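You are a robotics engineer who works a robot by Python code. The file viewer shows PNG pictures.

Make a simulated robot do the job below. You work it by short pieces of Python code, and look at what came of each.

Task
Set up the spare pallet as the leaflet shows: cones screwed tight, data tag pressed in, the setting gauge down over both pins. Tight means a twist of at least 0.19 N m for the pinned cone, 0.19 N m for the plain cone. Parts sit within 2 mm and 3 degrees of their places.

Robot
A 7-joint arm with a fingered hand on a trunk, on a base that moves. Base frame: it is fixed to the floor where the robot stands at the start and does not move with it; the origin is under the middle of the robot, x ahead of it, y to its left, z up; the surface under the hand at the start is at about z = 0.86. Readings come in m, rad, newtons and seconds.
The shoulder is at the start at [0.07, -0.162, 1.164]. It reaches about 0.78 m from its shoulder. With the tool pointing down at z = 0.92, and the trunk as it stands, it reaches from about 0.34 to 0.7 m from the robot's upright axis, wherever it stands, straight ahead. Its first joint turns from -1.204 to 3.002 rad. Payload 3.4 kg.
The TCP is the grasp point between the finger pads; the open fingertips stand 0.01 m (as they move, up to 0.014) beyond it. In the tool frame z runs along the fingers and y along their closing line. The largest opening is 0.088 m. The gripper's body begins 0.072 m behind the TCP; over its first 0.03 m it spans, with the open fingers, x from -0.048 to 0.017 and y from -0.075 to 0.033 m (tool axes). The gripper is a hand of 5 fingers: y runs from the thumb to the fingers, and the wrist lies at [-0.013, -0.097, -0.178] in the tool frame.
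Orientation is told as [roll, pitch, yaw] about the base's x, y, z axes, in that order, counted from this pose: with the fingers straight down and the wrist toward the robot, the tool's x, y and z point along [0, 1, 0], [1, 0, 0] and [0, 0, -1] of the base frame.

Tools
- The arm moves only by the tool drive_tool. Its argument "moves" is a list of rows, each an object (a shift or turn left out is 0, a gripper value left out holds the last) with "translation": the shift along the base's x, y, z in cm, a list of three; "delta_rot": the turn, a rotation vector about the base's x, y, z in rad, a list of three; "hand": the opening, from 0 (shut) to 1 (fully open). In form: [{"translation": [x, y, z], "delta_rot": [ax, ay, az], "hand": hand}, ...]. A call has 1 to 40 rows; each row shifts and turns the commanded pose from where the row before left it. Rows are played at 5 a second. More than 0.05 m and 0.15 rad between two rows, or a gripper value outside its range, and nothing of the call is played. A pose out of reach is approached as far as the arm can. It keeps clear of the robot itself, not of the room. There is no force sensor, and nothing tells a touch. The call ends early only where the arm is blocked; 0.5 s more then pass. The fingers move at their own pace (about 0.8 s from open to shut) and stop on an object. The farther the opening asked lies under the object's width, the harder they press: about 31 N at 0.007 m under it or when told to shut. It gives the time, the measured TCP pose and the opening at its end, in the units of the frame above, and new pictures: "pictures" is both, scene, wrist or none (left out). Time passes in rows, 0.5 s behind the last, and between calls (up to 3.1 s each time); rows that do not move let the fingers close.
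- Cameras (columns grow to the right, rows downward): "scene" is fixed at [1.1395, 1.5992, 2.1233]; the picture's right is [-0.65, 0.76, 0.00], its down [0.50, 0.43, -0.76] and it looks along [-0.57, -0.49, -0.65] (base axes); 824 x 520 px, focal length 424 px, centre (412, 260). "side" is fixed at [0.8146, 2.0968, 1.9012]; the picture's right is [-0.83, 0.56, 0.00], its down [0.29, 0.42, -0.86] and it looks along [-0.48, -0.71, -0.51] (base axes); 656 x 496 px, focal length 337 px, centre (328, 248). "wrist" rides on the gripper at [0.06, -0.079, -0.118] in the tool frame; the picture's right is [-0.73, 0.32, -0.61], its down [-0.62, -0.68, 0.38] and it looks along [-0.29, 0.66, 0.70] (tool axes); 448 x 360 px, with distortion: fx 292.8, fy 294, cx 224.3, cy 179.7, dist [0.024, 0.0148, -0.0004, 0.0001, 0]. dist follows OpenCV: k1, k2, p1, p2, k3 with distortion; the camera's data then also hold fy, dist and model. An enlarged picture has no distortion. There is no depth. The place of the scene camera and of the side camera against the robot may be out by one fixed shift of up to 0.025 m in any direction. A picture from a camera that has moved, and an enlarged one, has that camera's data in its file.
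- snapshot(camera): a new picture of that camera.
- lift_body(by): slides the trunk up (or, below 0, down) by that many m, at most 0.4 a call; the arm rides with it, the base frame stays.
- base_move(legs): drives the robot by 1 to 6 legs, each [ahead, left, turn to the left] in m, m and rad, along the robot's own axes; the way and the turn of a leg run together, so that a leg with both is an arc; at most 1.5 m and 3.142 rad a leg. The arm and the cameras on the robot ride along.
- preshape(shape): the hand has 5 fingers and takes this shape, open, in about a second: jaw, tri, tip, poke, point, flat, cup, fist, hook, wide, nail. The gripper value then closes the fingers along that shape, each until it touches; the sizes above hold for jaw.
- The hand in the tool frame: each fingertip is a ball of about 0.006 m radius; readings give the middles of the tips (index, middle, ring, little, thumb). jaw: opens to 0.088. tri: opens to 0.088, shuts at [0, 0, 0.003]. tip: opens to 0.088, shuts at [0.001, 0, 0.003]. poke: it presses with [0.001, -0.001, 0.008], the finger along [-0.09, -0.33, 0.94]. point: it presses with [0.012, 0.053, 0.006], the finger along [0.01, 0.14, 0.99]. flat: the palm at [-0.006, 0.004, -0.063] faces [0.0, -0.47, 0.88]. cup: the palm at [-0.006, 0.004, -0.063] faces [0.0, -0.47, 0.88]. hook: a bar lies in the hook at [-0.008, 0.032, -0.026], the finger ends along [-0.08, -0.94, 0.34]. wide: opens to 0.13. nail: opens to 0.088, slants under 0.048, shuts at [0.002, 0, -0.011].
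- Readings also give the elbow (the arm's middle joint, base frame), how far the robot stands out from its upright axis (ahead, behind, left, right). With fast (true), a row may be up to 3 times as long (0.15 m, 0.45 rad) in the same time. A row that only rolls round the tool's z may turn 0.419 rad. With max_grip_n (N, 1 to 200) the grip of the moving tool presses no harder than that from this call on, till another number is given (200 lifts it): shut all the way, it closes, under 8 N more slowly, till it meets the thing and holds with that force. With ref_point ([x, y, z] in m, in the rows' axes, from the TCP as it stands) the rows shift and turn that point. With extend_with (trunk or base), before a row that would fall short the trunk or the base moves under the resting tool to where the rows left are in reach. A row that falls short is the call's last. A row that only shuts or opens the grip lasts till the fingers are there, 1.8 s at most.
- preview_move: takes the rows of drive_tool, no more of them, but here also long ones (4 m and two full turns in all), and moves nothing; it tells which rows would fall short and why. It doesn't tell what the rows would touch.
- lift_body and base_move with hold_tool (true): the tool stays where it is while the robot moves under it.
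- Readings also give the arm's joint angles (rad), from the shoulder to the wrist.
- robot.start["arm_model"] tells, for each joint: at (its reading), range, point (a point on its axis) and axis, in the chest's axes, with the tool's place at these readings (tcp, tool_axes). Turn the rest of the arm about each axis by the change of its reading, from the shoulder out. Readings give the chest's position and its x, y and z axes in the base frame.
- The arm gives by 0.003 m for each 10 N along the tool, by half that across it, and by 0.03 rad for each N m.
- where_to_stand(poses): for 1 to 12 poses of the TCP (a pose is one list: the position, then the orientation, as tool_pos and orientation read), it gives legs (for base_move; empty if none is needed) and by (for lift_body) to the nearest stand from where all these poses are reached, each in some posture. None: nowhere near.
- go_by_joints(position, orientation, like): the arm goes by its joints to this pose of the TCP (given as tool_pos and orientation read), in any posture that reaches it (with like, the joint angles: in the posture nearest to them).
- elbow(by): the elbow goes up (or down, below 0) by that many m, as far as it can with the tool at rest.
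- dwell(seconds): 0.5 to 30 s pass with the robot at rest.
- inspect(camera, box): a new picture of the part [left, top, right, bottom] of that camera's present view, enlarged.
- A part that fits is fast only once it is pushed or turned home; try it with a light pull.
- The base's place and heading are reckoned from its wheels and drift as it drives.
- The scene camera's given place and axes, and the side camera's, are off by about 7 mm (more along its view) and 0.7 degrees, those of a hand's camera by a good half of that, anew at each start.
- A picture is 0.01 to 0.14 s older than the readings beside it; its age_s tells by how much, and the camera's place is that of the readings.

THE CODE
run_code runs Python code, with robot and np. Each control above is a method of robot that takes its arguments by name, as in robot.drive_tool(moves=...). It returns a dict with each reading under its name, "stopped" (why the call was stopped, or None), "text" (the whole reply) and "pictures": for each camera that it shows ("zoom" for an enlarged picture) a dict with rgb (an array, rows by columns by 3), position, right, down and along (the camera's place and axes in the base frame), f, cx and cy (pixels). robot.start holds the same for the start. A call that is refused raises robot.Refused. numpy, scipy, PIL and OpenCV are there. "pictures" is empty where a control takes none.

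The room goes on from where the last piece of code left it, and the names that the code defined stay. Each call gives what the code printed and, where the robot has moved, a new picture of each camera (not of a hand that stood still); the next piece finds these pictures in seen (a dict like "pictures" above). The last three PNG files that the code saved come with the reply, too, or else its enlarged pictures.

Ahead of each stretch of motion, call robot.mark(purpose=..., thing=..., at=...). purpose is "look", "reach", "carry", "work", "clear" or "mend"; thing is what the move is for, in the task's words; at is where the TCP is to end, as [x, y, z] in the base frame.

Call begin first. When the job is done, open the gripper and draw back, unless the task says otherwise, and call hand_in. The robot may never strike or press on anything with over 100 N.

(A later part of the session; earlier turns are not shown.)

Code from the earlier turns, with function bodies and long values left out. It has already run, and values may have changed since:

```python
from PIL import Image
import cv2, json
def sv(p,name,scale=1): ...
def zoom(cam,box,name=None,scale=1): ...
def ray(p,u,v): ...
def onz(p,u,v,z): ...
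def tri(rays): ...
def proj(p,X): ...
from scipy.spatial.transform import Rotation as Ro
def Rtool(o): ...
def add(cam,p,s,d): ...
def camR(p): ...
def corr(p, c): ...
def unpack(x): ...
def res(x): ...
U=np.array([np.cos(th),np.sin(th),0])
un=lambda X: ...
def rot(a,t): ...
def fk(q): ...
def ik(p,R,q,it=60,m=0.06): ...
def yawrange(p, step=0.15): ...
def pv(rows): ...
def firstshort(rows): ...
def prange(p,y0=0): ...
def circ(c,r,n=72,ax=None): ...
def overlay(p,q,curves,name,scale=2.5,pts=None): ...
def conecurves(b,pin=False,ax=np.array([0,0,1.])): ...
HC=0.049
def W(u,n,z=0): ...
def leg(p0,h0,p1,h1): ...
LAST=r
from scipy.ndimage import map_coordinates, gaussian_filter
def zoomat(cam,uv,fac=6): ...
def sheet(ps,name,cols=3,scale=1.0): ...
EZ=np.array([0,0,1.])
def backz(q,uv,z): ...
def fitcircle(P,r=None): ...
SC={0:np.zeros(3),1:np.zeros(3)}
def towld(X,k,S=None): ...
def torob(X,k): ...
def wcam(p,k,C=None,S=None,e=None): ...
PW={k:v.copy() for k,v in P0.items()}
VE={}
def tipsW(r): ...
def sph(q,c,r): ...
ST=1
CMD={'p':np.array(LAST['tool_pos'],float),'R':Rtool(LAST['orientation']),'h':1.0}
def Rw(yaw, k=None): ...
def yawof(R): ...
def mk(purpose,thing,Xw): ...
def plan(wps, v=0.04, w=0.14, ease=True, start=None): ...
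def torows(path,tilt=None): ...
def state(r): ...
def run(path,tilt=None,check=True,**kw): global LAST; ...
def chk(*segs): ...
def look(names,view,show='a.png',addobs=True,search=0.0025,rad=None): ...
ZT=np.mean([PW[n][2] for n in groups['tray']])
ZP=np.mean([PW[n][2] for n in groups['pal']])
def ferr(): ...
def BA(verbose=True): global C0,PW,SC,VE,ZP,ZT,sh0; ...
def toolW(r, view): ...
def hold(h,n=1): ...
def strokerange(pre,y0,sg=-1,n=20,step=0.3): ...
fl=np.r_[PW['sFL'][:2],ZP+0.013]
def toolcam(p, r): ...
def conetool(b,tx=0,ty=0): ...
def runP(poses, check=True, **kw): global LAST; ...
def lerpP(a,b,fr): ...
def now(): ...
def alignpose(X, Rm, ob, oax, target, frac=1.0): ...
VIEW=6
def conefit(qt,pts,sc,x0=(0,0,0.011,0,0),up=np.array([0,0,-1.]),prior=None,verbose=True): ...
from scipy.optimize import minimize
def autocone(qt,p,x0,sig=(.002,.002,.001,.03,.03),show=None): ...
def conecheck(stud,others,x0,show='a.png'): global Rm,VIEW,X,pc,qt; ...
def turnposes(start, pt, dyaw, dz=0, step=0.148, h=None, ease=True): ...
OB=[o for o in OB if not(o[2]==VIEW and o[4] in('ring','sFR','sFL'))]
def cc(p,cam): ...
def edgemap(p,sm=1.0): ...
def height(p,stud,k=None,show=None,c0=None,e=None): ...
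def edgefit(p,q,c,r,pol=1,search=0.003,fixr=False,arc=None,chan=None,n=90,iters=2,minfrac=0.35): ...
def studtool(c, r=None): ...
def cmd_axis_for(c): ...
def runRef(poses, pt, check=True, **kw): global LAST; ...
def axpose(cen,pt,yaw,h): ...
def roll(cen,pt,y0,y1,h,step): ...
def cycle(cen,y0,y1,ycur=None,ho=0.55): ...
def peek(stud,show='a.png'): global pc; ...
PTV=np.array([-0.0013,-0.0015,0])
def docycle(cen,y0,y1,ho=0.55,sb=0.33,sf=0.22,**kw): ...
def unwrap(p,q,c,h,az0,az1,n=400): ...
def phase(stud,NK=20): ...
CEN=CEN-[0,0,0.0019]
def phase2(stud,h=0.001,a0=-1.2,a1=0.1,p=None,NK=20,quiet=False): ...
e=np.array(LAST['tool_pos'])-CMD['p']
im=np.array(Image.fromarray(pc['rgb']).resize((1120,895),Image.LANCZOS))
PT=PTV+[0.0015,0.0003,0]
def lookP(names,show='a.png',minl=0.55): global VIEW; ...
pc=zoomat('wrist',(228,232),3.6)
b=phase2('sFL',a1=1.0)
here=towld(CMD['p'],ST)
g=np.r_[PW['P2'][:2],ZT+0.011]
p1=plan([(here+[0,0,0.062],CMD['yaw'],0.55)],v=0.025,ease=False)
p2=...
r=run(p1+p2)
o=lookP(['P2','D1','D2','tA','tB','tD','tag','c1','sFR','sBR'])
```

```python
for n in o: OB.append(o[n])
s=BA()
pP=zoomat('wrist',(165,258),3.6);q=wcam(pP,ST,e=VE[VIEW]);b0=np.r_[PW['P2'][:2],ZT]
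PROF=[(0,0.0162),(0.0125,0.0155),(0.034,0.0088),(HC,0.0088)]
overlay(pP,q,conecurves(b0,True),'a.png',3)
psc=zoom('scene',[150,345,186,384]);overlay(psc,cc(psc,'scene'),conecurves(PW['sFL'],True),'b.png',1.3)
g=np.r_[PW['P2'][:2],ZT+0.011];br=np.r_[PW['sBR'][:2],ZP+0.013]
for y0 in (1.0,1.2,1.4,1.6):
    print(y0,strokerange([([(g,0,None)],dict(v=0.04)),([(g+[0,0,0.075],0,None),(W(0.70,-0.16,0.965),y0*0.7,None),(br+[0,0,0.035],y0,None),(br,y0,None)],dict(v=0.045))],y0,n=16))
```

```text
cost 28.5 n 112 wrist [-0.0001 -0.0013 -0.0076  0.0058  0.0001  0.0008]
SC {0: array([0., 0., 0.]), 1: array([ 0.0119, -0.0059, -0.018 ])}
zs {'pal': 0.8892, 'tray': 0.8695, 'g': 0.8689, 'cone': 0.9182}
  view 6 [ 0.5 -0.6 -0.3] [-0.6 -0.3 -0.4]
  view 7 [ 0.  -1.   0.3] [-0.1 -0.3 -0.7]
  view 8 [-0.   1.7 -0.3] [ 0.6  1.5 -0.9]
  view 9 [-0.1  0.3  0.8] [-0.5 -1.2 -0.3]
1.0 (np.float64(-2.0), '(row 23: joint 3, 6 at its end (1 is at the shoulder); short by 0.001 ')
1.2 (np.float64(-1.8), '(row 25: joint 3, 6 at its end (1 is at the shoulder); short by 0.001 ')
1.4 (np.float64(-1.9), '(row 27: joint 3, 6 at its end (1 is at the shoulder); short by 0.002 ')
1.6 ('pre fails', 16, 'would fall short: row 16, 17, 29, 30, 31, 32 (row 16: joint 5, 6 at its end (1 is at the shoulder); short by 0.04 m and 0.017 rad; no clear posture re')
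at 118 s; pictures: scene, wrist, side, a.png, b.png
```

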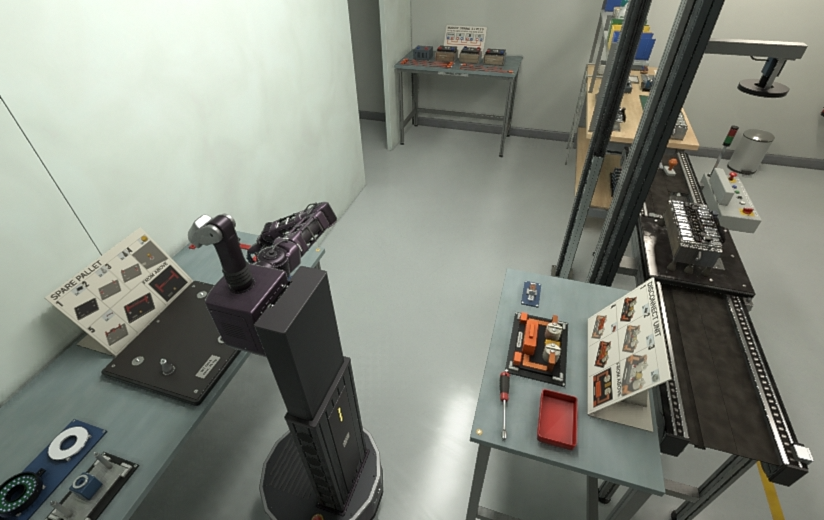

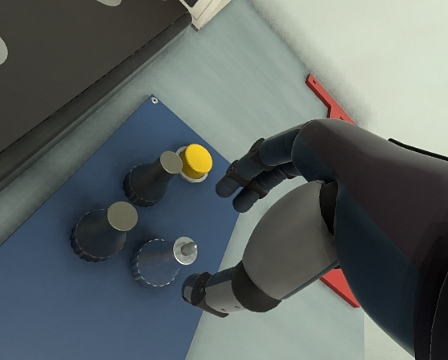

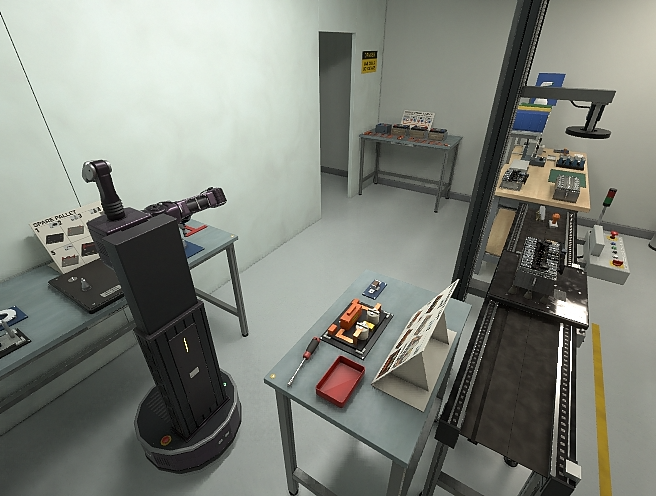

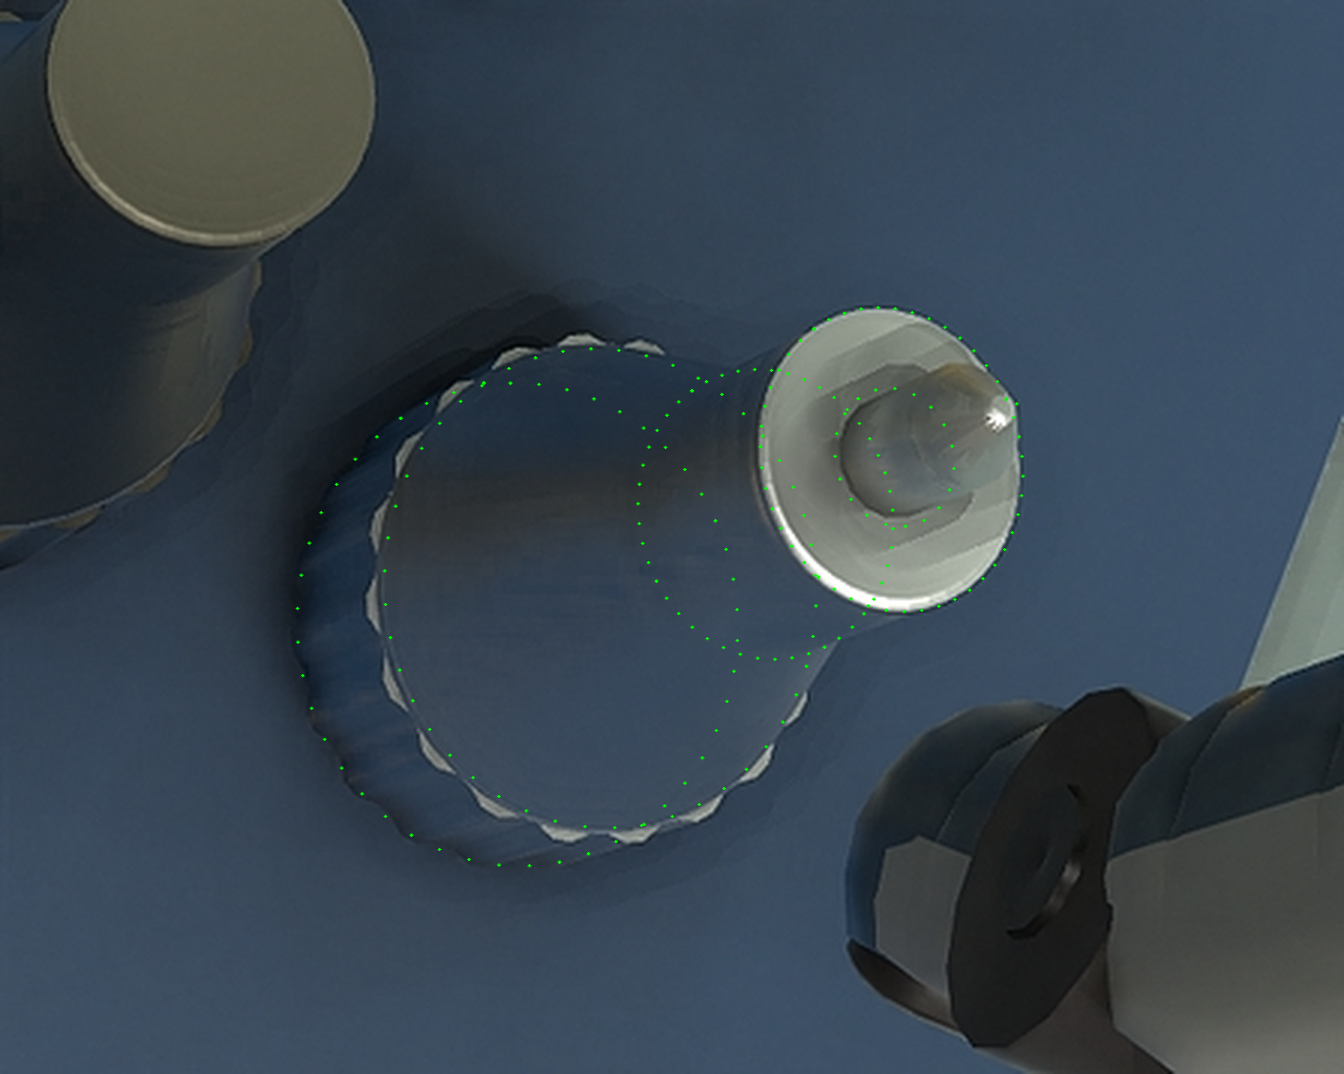

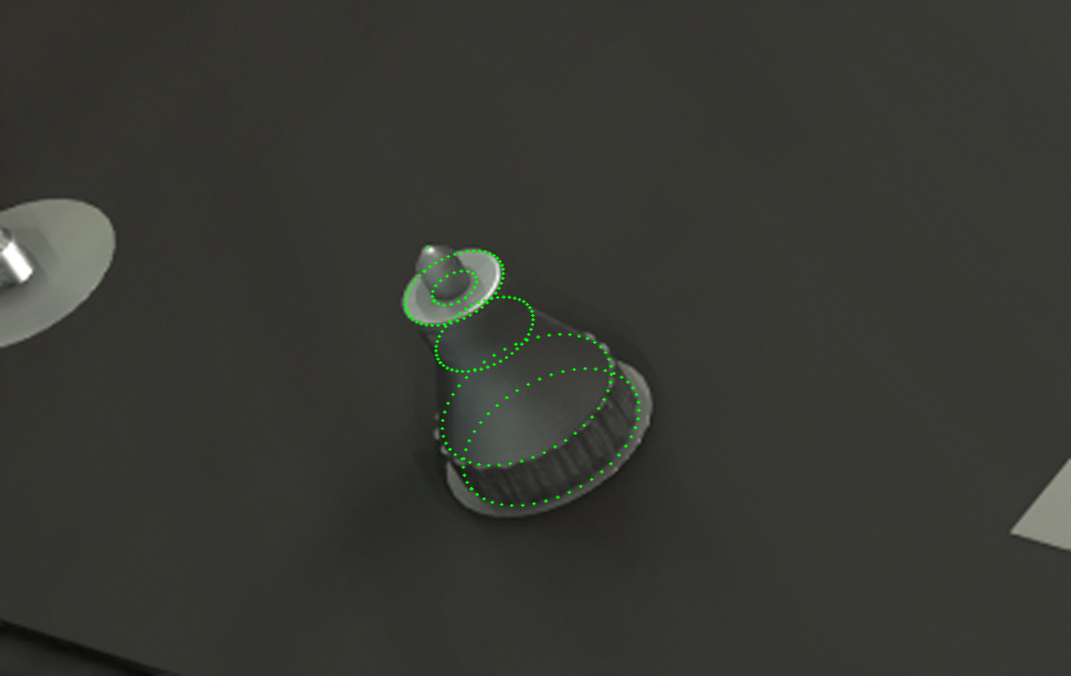

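```python
def cmdfor(Xw,view):
    # world position to command so that the true TCP lands at Xw, from the offset seen in this view
    X,Rm=toolW(LAST,view);return Xw-(X-towld(CMD['p'],ST))
def autocone(qt,p,x0,sig=(.002,.002,.001,.03,.03),show=None):
    rgb=p['rgb'].astype(float);az=np.arctan2(qt['position'][1],qt['position'][0]);x0=np.array(x0,float);sig=np.array(sig)
    def model(x):
        b=x[:3];ax=np.r_[x[3:],-1.];ax/=np.linalg.norm(ax);Q=Ro.from_rotvec(np.cross(EZ,-ax)).as_matrix();P=[];D=[]
        for h,rr,angs in [(0.012,0.0159,np.linspace(-0.1,1.45,34)),(HC,0.0088,np.linspace(0.45,2.1,24)),(0,0.0163,np.linspace(-0.1,1.1,20))]:
            d=np.stack([np.cos(angs+az),np.sin(angs+az),0*angs],1)@Q.T;P.append(b+ax*h+rr*d);D.append(d)
        aa=np.linspace(0.5,2.6,120)+az;DD=np.stack([np.cos(aa),np.sin(aa),0*aa],1)@Q.T
        for h in np.r_[np.linspace(0.014,0.030,16),np.linspace(0.037,0.047,10)]:
            rr=np.interp(h,[0.012,0.0335,HC],[0.0157,0.0088,0.0088]);c=b+ax*h;dr=-0.0069/0.0215 if h<0.0335 else 0
            d=DD[np.argmin(np.abs(((DD-dr*ax)*(c+rr*DD-qt['position'])).sum(1)))];P.append([c+rr*d]);D.append([d])
        return np.vstack(P),np.vstack(D)
    x=x0.copy()
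    for sm in (4.0,2.2,1.0):
        E=edgemap(p,sm)
        def sc(z):
            xx=x0+z*sig;uv=proj(qt,model(xx)[0]);return -map_coordinates(E,[uv[:,1],uv[:,0]],order=1).sum()+0.6*(z**2).sum()
        z0=(x-x0)/sig
        s=minimize(sc,z0,method='Nelder-Mead',options=dict(initial_simplex=np.vstack([z0,z0+np.eye(5)*0.12*sm]),xatol=0.005,fatol=0.01,maxfev=700));x=x0+s.x*sig
    print('auto cone',(x[:3]*1000).round(2).tolist(),x[3:].round(4),round(s.fun,1))
    if show: overlay(p,qt,[model(x)[0]],show,2.5)
    return x
gc=cmdfor(g,VIEW)
mk('reach','pinned cone',g)
r=run(plan([(gc,0.0,0.52)],v=0.022))
o=lookP(['D1','D2','tA','tag'],show=None)
for n in o: OB.append(o[n])
BA(False);X,Rm=toolW(LAST,VIEW);bt=(np.r_[PW['P2'][:2],ZT]-X)@Rm;print('cone base in tool',(bt*1000).round(1),(EZ@Rm).round(3))
pc=zoomat('wrist',(228,232),3.6);qt=toolcam(pc,LAST);x=autocone(qt,pc,np.r_[bt,(EZ@Rm)[:2]],show='a.png')
```

```text
t 119.5 tcp [ 0.5872 -0.0504  0.8807] yaw 0.0006 err mm [1.1 0.7 1.3] rot err [-0.0001 -0.0022  0.0006] gap 0.0463 stopped None
  ! joints allow a turn about the tool's z of [0.0, 0.0]
D1 d mm [-0.6  0.3] r 0.0087 inl 0.7
D2 d mm [-0.5  0.1] r 0.0087 inl 0.93
tA d mm [-1.   0.4] r 0.0034 inl 1.0
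tag d mm [-0.6  0.5] r 0.0149 inl 0.34
cone base in tool [-1.8  1.2 11.6] [ 0.003  0.001 -1.   ]
auto cone [-1.88, 1.42, 11.71] [ 0.0039 -0.0093] -56.9
at 120 s; pictures: scene, wrist, side, a.png
```

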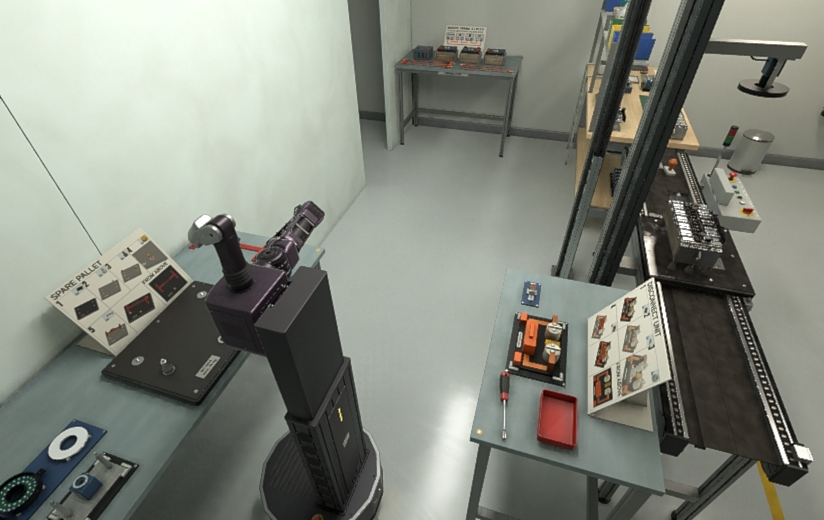

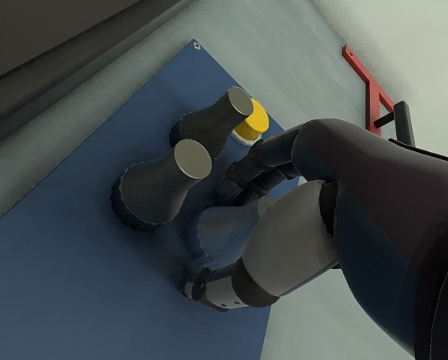

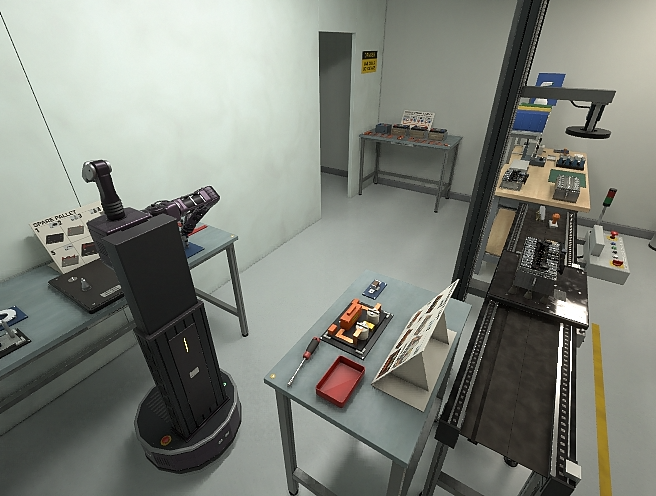

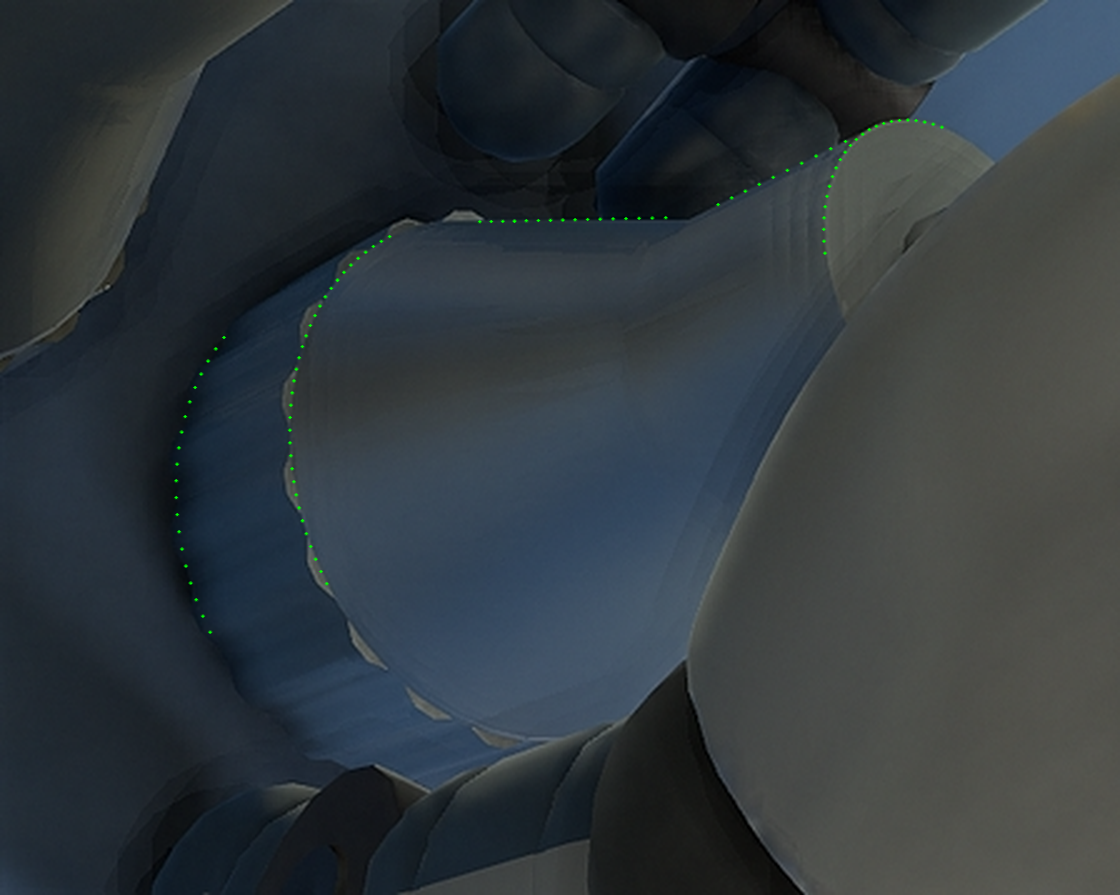

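```python
def toolshift(d):
    return CMD['R']@np.array([d[0],d[1],d[2] if len(d)>2 else 0])
p_=CMD['p']+toolshift([-0.0013,0.0015,0.0003])
r=run([(p_,0.0,0.45),(p_,0.0,0.0)],max_grip_n=11)
assert 0.02<r['finger_gap']<0.036
gw=towld(CMD['p'],ST);y0=1.3
p1=plan([(gw+[0,0,0.055],0.0,None)],v=0.022,ease=False)
p2=plan([(gw+[0,0,0.078]+0.015*U,0.1,None),(W(0.70,-0.165,0.962),0.9,None),(br+[0,0,0.03],y0,None),(br+[0,0,0.016],y0,None)],v=0.04,start=p1[-1])
mk('carry','pinned cone',br)
r=run(p1+p2);print(r['fingertips'],r['joint angles'])
def conecheck(stud,others,x0,show='a.png',sig=(.002,.002,.001,.03,.03)):
    global VIEW,X,Rm,pc,qt,CS
    pc=zoomat('wrist',(222,232),3.3);qt=toolcam(pc,LAST);q=wcam(pc,ST);c=PW[stud].copy();d=q['position']-c;az=np.arctan2(d[1],d[0])
    f=edgefit(pc,q,c,0.0188,search=0.0045,fixr=True,arc=(az-1.45,az+0.6),n=70,iters=3,minfrac=0.2)
    ff=edgefit(pc,q,f['c'],0.0188,search=0.001,arc=(az-1.45,az+0.6),n=70,iters=1,minfrac=0.2)
    CS=f['c'];X=towld(np.array(LAST['tool_pos']),ST);Rm=rot(EZ,SC[ST][2])@Rtool(LAST['orientation'])
    x=autocone(qt,pc,x0,sig,show=show)
    if show:
        im=np.array(Image.open(show))
        for u,v in proj(q,circ(CS,0.0188)): cv2.circle(im,(int((u+.5)*2.5),int((v+.5)*2.5)),1,(255,0,0),-1)
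        Image.fromarray(im).save(show)
    print('pad off',(1000*(un(CS)-un(PW[stud]))).round(1)[:2],'inl',round(f['inl'],2),'r',round(ff['r'],5),'| cone base - stud',un(1000*(X+Rm@x[:3]-CS)).round(1),'axis',un(Rm@np.r_[x[3:],-1]).round(3))
    return x
x=conecheck('sBR',[],[-0.001,0,0.0115,0,0])
```

```text
t 121.0 tcp [ 0.5843 -0.0517  0.8808] yaw 0.0008 err mm [-0.7  0.8  1.7] rot err [-0.0009 -0.0004  0.0008] gap 0.0251 stopped None
  ! joints allow a turn about the tool's z of [0.0, 0.0]
t 124.5 tcp [ 0.7633 -0.2289  0.9193] yaw 1.2988 err mm [0.9 0.7 1.1] rot err [-0.0043 -0.0047 -0.0012] gap 0.0236 stopped None
  ! joints allow a turn about the tool's z of [0.698, 0.0]
[[0.0069, 0.0152, 0.0038], [-0.008, 0.015, 0.0034], [-0.022, -0.0047, -0.0546], [-0.0308, -0.0053, -0.059], [-0.0006, -0.022, 0.0026]] [1.293, 0.691, -1.726, 0.686, 2.398, -1.114, -1.606]
auto cone [-0.39, -1.34, 11.45] [0.0261 0.0095] -58.2
pad off [0.5 0.6] inl 1.0 r 0.01881 | cone base - stud [-1.  -0.1 18.8] axis [0.014 0.028 1.   ]
at 124 s; pictures: scene, wrist, side, a.png
```

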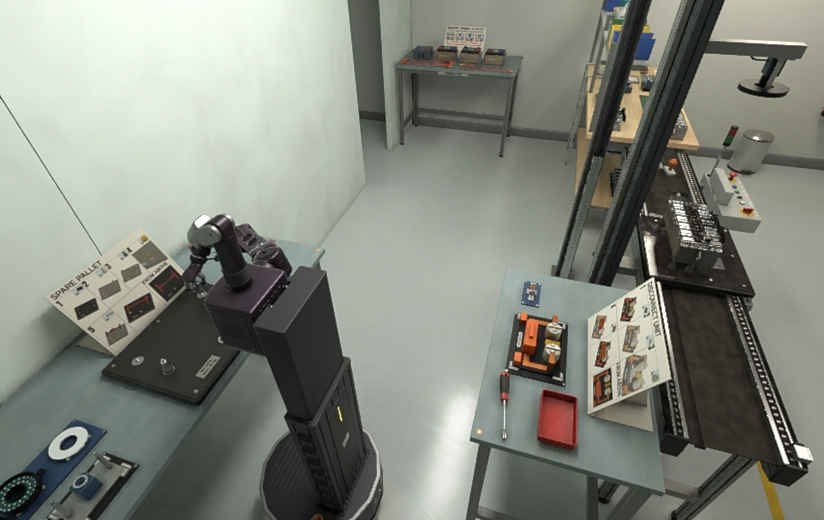

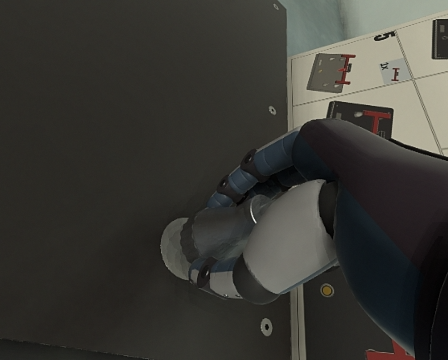

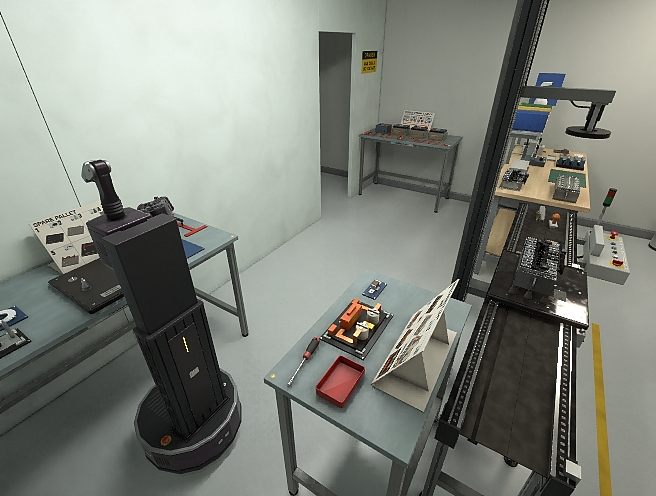

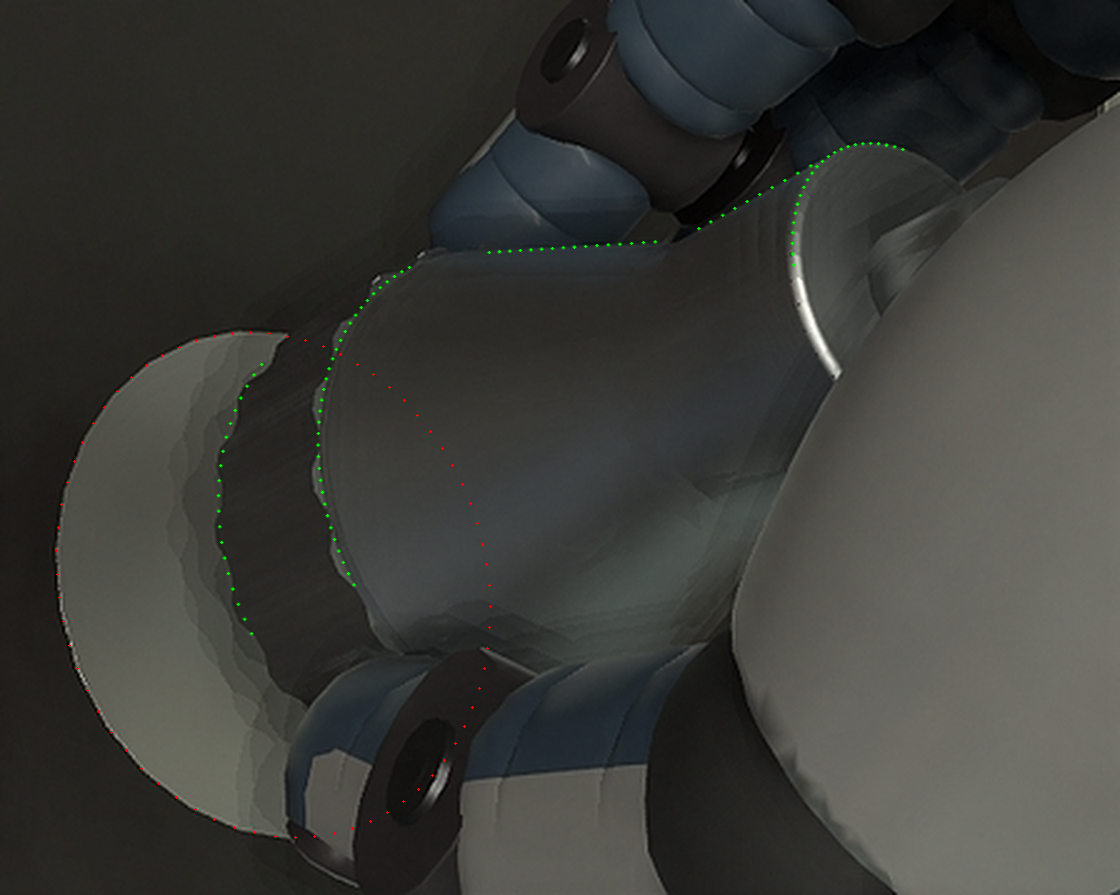

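```python
def insert(x,frac=0.8,hend=0.0038):
    ob=x[:3].copy();oax=np.r_[x[3:],-1]
    t1=alignpose(X,Rm,ob,oax,CS+[0,0,0.013],frac);t2=(t1[0]-[0,0,0.013-hend],t1[1],t1[2])
    return runP(lerpP(now(),t1,[0.6,1.0])+lerpP(t1,t2,[0.15,0.4,0.7,1.0]))
r=insert(x)
x=conecheck('sBR',[],x)
```

```text
t 126.0 tcp [ 0.7639 -0.2298  0.9056] yaw 1.2988 err mm [0.6 0.  2.3] rot err [-0.002  -0.006  -0.0012] gap 0.0233 stopped None
  ! joints allow a turn about the tool's z of [0.873, 0.0]
  tips [[6.9, 15.2, 3.8], [-6.5, 15.1, 3.1], [-2.2, -22.1, 1.8]] q [1.248, 0.611, -1.695, 0.511, 2.423, -1.19, -1.674]
auto cone [-0.18, -1.6, 11.28] [0.0219 0.0004] -59.4
pad off [-0.5  0.4] inl 1.0 r 0.01884 | cone base - stud [ 0.5 -0.3  5.2] axis [-0.009  0.002  1.   ]
at 126 s; pictures: scene, wrist, side, a.png
```

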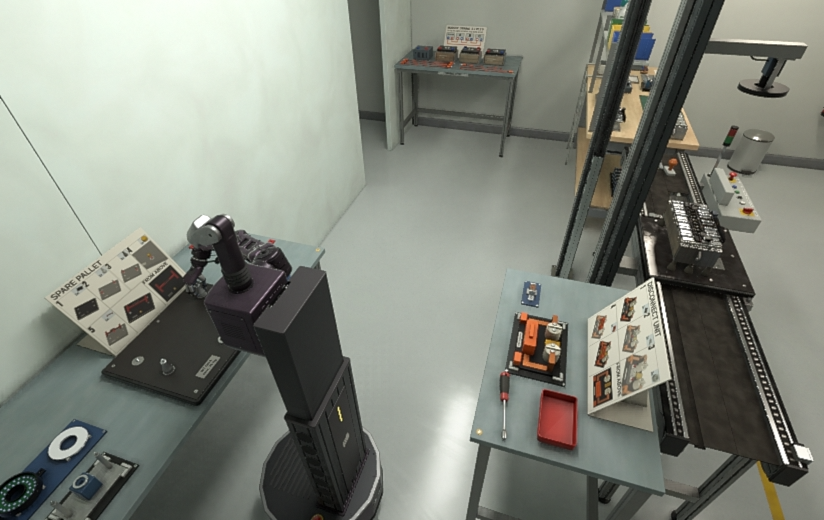

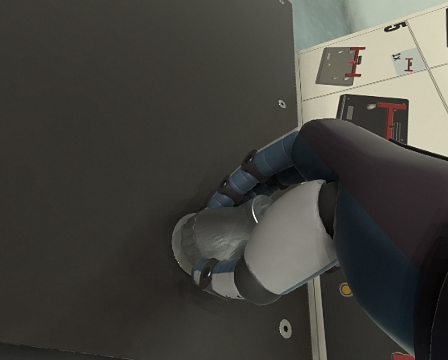

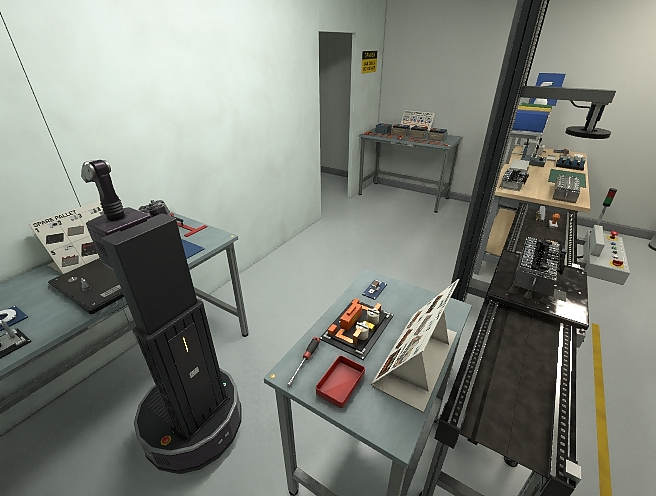

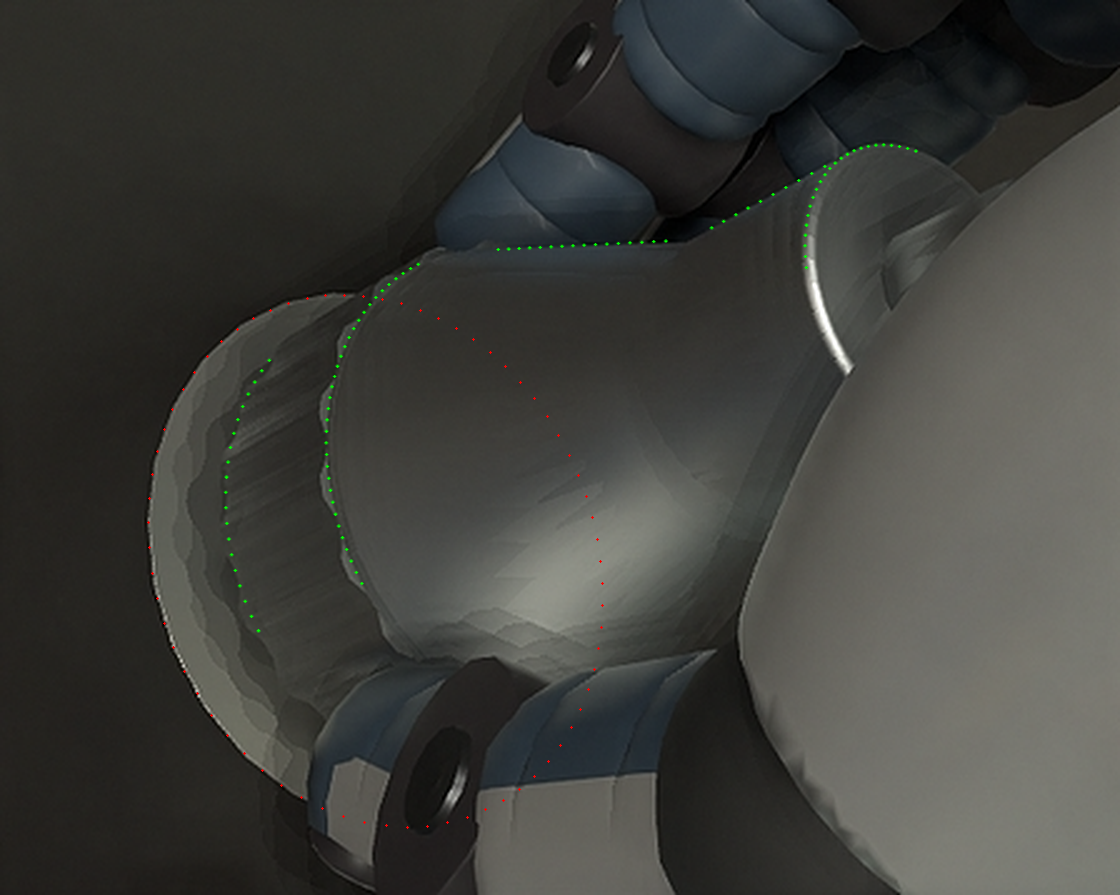

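```python
mk('work','pinned cone',br)
pt=np.r_[x[:2]+x[3:]*0.008,0.003]
c_cmd=CMD['p']+CMD['R']@pt
r=runP(turnposes(now(),pt,-3.0,-0.001))
h,t,up,g=peek('sBR');b=phase2('sBR',h-0.0005)
print(un(towld(c_cmd,ST)),un(PW['sBR']),LAST['chest position'],un(np.array(LAST['elbow'])))
TURN=3.0
```

```text
t 131.0 tcp [ 0.7595 -0.229   0.9048] yaw -1.6992 err mm [-0.8  0.1  2.5] rot err [0.0001 0.0027 0.0008] gap 0.0228 stopped None
  ! joints allow a turn about the tool's z of [0.175, -1.92]
  tips [[6.9, 15.2, 3.8], [-8.6, 14.6, 3.5], [-0.6, -21.4, 2.3]] q [1.492, 0.389, -2.231, 0.976, 1.4, -1.403, 2.417]
sBR pad off [-3.  -0.4] inl 1.0 height by knurl 5.55 by top 5.00
   stud axis at finger height [ 0.8 -0.1] pad below TCP 15.7 up [ 0.024  0.007 -1.   ]
   teeth: phase in room -0.049  height 5.05  score 0.64
[ 0.7618 -0.2293  0.9003] [ 0.7625 -0.2295  0.8891] [0.7986, 0.7359, 1.2625] [ 0.7768 -0.0153  1.2184]
at 131 s; pictures: scene, wrist, side, a.png
```

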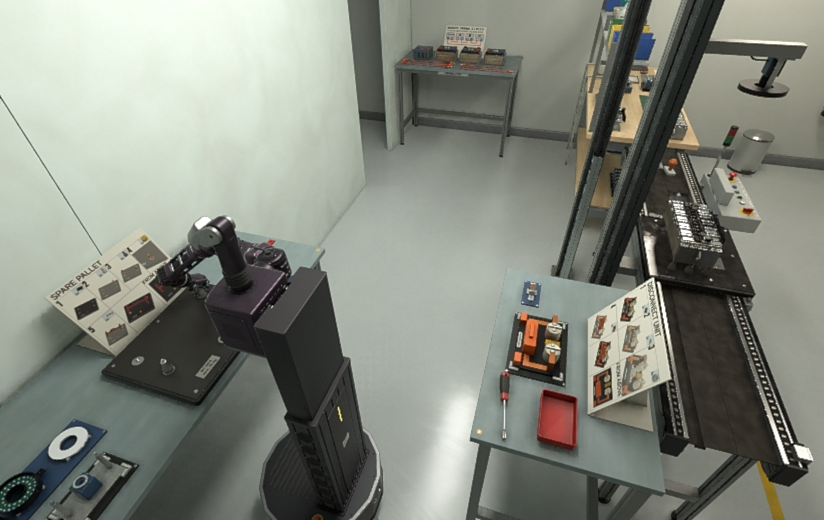

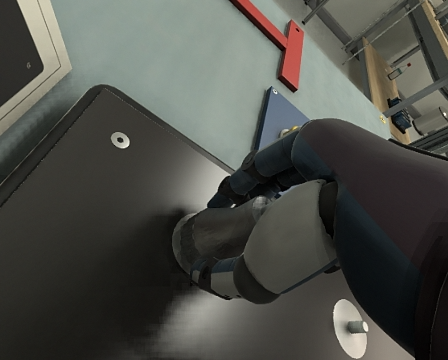

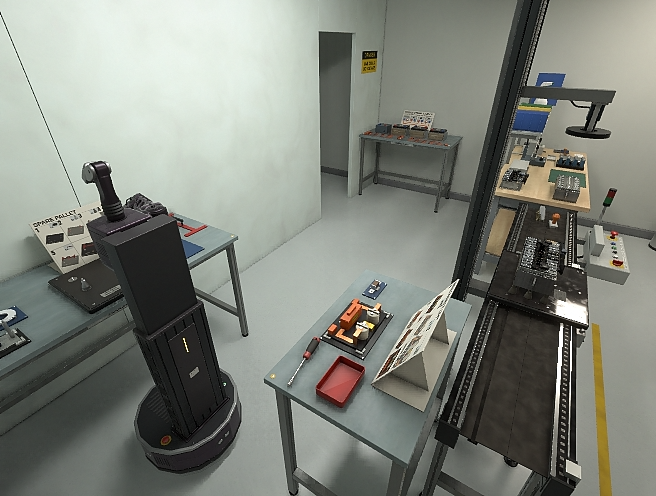

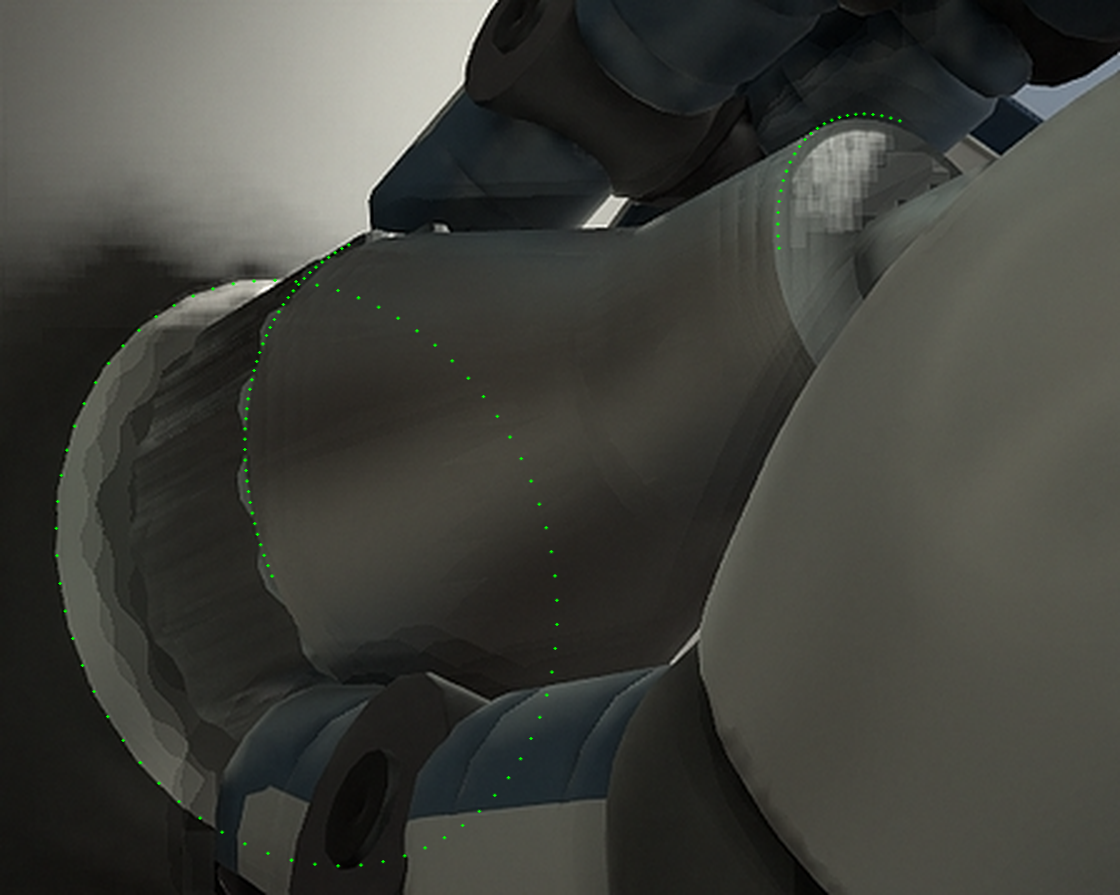

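```python
CEN=np.r_[c_cmd[:2],CMD['p'][2]];PT=np.array([0.0,-0.0013,0])
for y0,y1 in [(1.35,-1.8),(1.45,-1.8),(1.5,-1.9)]: print(y0,y1,docycle(CEN,y0,y1,check='only'))
ZMIN=None
def strokes(stud,n,y0,y1,dz=0.0006,minpad=11.8,**kw):
    global CEN,TURN,h,t,up,g
    for i in range(n):
        if t[2]*1000-dz*1000>minpad and i+TURN>3.5: CEN=CEN-[0,0,dz]
        r=docycle(CEN,y0,y1,**kw);TURN+=y0-y1
        h,t,up,g=peek(stud,'abc'[i%3]+'.png' if i>=n-1 else None);print('   turned %.1f'%TURN,'chest',r['chest position'])
        if r['stopped'] or r['finger_gap']<0.018 or np.abs(g[:2]).max()>0.005 or abs(r['fingertips'][4][0])>0.006: print('   CHECK');peek(stud,'a.png');break
strokes('sBR',2,1.35,-1.8)
```

```text
1.35 -1.8 (None, 'every row is in reach\nfingertips at the last pose, as now bent (base frame): [[0.775, 0.09, 0.9], [0.772, 0.10')
1.45 -1.8 (None, 'every row is in reach\nfingertips at the last pose, as now bent (base frame): [[0.775, 0.09, 0.9], [0.772, 0.10')
1.5 -1.9 (None, 'every row is in reach\nfingertips at the last pose, as now bent (base frame): [[0.774, 0.092, 0.9], [0.773, 0.1')
t 140.1 tcp [ 0.7611 -0.2295  0.9043] yaw -1.8082 err mm [ 0.5 -0.5  2. ] rot err [-0.0012  0.0008 -0.0082] gap 0.0228 stopped None
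  tips [[8.0, 14.4, 2.7], [-6.4, 16.6, 3.4], [1.1, -21.5, 3.1]] q [1.461, 0.33, -2.244, 0.827, 1.506, -1.433, 2.396]
sBR pad off [-1.5 -1.8] inl 1.0 height by knurl 4.60 by top 2.40
   stud axis at finger height [ 1.7 -0.3] pad below TCP 15.2 up [ 0.001  0.001 -1.   ]
   turned 6.2 chest [0.7987, 0.7335, 1.2657]
t 149.4 tcp [ 0.7612 -0.2298  0.9027] yaw -1.8062 err mm [ 0.6 -0.8  1. ] rot err [ 0.0004  0.0082 -0.0062] gap 0.0227 stopped None
  tips [[8.0, 16.2, 4.0], [-7.1, 17.5, 3.8], [0.7, -19.4, 2.1]] q [1.492, 0.318, -2.313, 0.841, 1.564, -1.414, 2.4]
sBR pad off [-2.7 -0.7] inl 1.0 height by knurl 4.20 by top 2.55
   stud axis at finger height [0.7 1.3] pad below TCP 13.6 up [-0.002  0.008 -1.   ]
   turned 9.3 chest [0.7993, 0.7327, 1.2602]
at 149 s; pictures: scene, wrist, side, b.png
```

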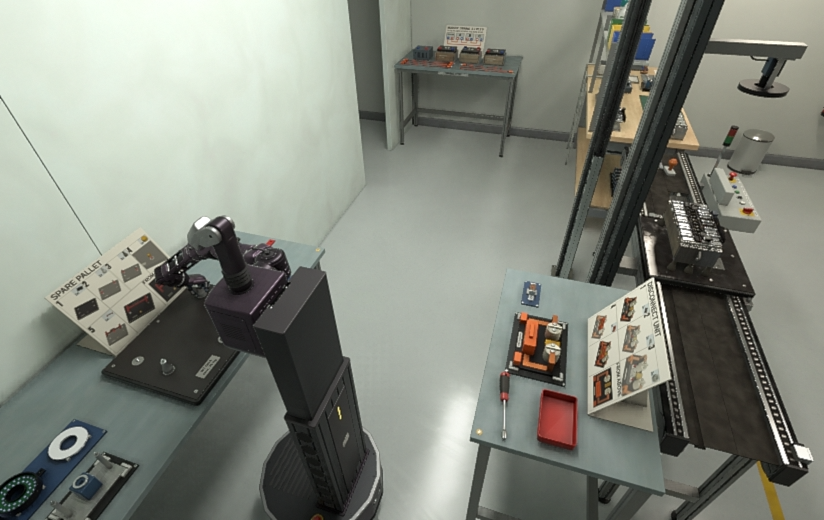

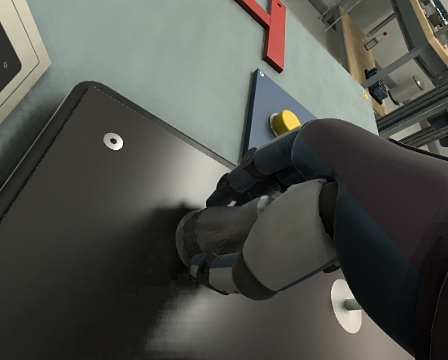

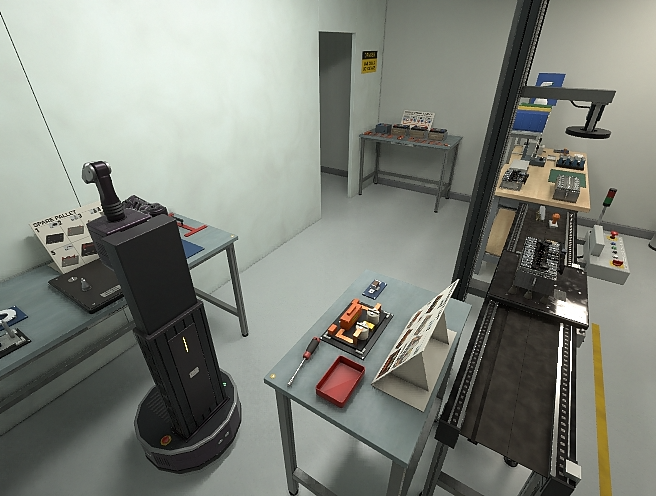

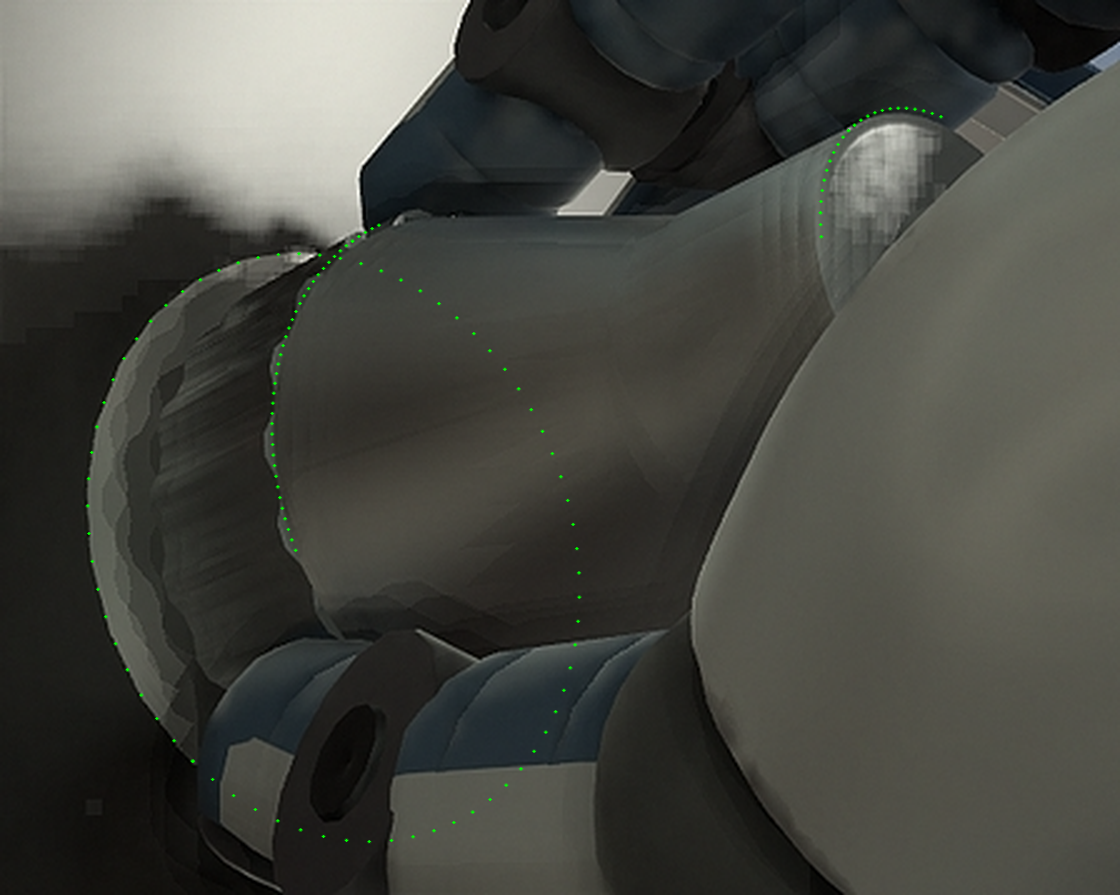

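```python
strokes('sBR',4,1.42,-1.86,dz=0.0005)
```

```text
t 158.9 tcp [ 0.7611 -0.2299  0.9028] yaw -1.8642 err mm [ 0.5 -0.9  1.6] rot err [-0.002  -0.0003 -0.0042] gap 0.0225 stopped None
  tips [[8.0, 16.2, 4.0], [-7.1, 16.7, 3.3], [0.7, -19.4, 2.1]] q [1.492, 0.291, -2.356, 0.789, 1.642, -1.415, 2.409]
sBR pad off [-2.9 -0.3] inl 1.0 height by knurl 3.50 by top 2.65
   stud axis at finger height [0.3 1.4] pad below TCP 13.7 up [ 0.002  0.    -1.   ]
   turned 12.6 chest [0.7977, 0.7333, 1.2597]
t 168.1 tcp [ 0.7603 -0.2305  0.9025] yaw -1.8692 err mm [-0.3 -1.5  1.8] rot err [-0.0028 -0.0014 -0.0092] gap 0.0227 stopped None
  tips [[7.0, 15.3, 3.2], [-7.8, 16.3, 3.4], [-0.2, -21.2, 3.1]] q [1.461, 0.293, -2.3, 0.759, 1.595, -1.431, 2.402]
sBR pad off [-2.  -2.2] inl 1.0 height by knurl 2.80 by top 1.90
   stud axis at finger height [ 1.1 -0.6] pad below TCP 13.4 up [ 0.003 -0.001 -1.   ]
   turned 15.9 chest [0.7989, 0.7347, 1.2646]
t 177.1 tcp [ 0.7601 -0.2306  0.902 ] yaw -1.8712 err mm [-0.5 -1.6  1.8] rot err [-0.0009 -0.0011 -0.0112] gap 0.0229 stopped None
  tips [[7.0, 15.3, 3.2], [-7.1, 17.1, 3.0], [0.3, -21.5, 1.8]] q [1.454, 0.29, -2.299, 0.745, 1.597, -1.431, 2.395]
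sBR pad off [-1.6 -0.9] inl 1.0 height by knurl 2.25 by top 0.35
   stud axis at finger height [-0.4 -0.7] pad below TCP 12.9 up [ 0.001 -0.001 -1.   ]
   turned 19.1 chest [0.7985, 0.733, 1.2658]
t 186.3 tcp [ 0.7609 -0.2292  0.9012] yaw -1.8702 err mm [ 0.3 -0.2  1.5] rot err [ 0.0009  0.0011 -0.0102] gap 0.0234 stopped None
  tips [[7.0, 15.3, 3.2], [-6.7, 16.3, 3.6], [0.3, -21.5, 1.8]] q [1.447, 0.288, -2.295, 0.74, 1.592, -1.431, 2.395]
sBR pad off [-2.2 -1.2] inl 1.0 height by knurl 1.80 by top 1.25
   stud axis at finger height [1.6 0.1] pad below TCP 12.1 up [-0.001  0.001 -1.   ]
   turned 22.4 chest [0.7992, 0.7326, 1.2674]
at 186 s; pictures: scene, wrist, side, a.png
```

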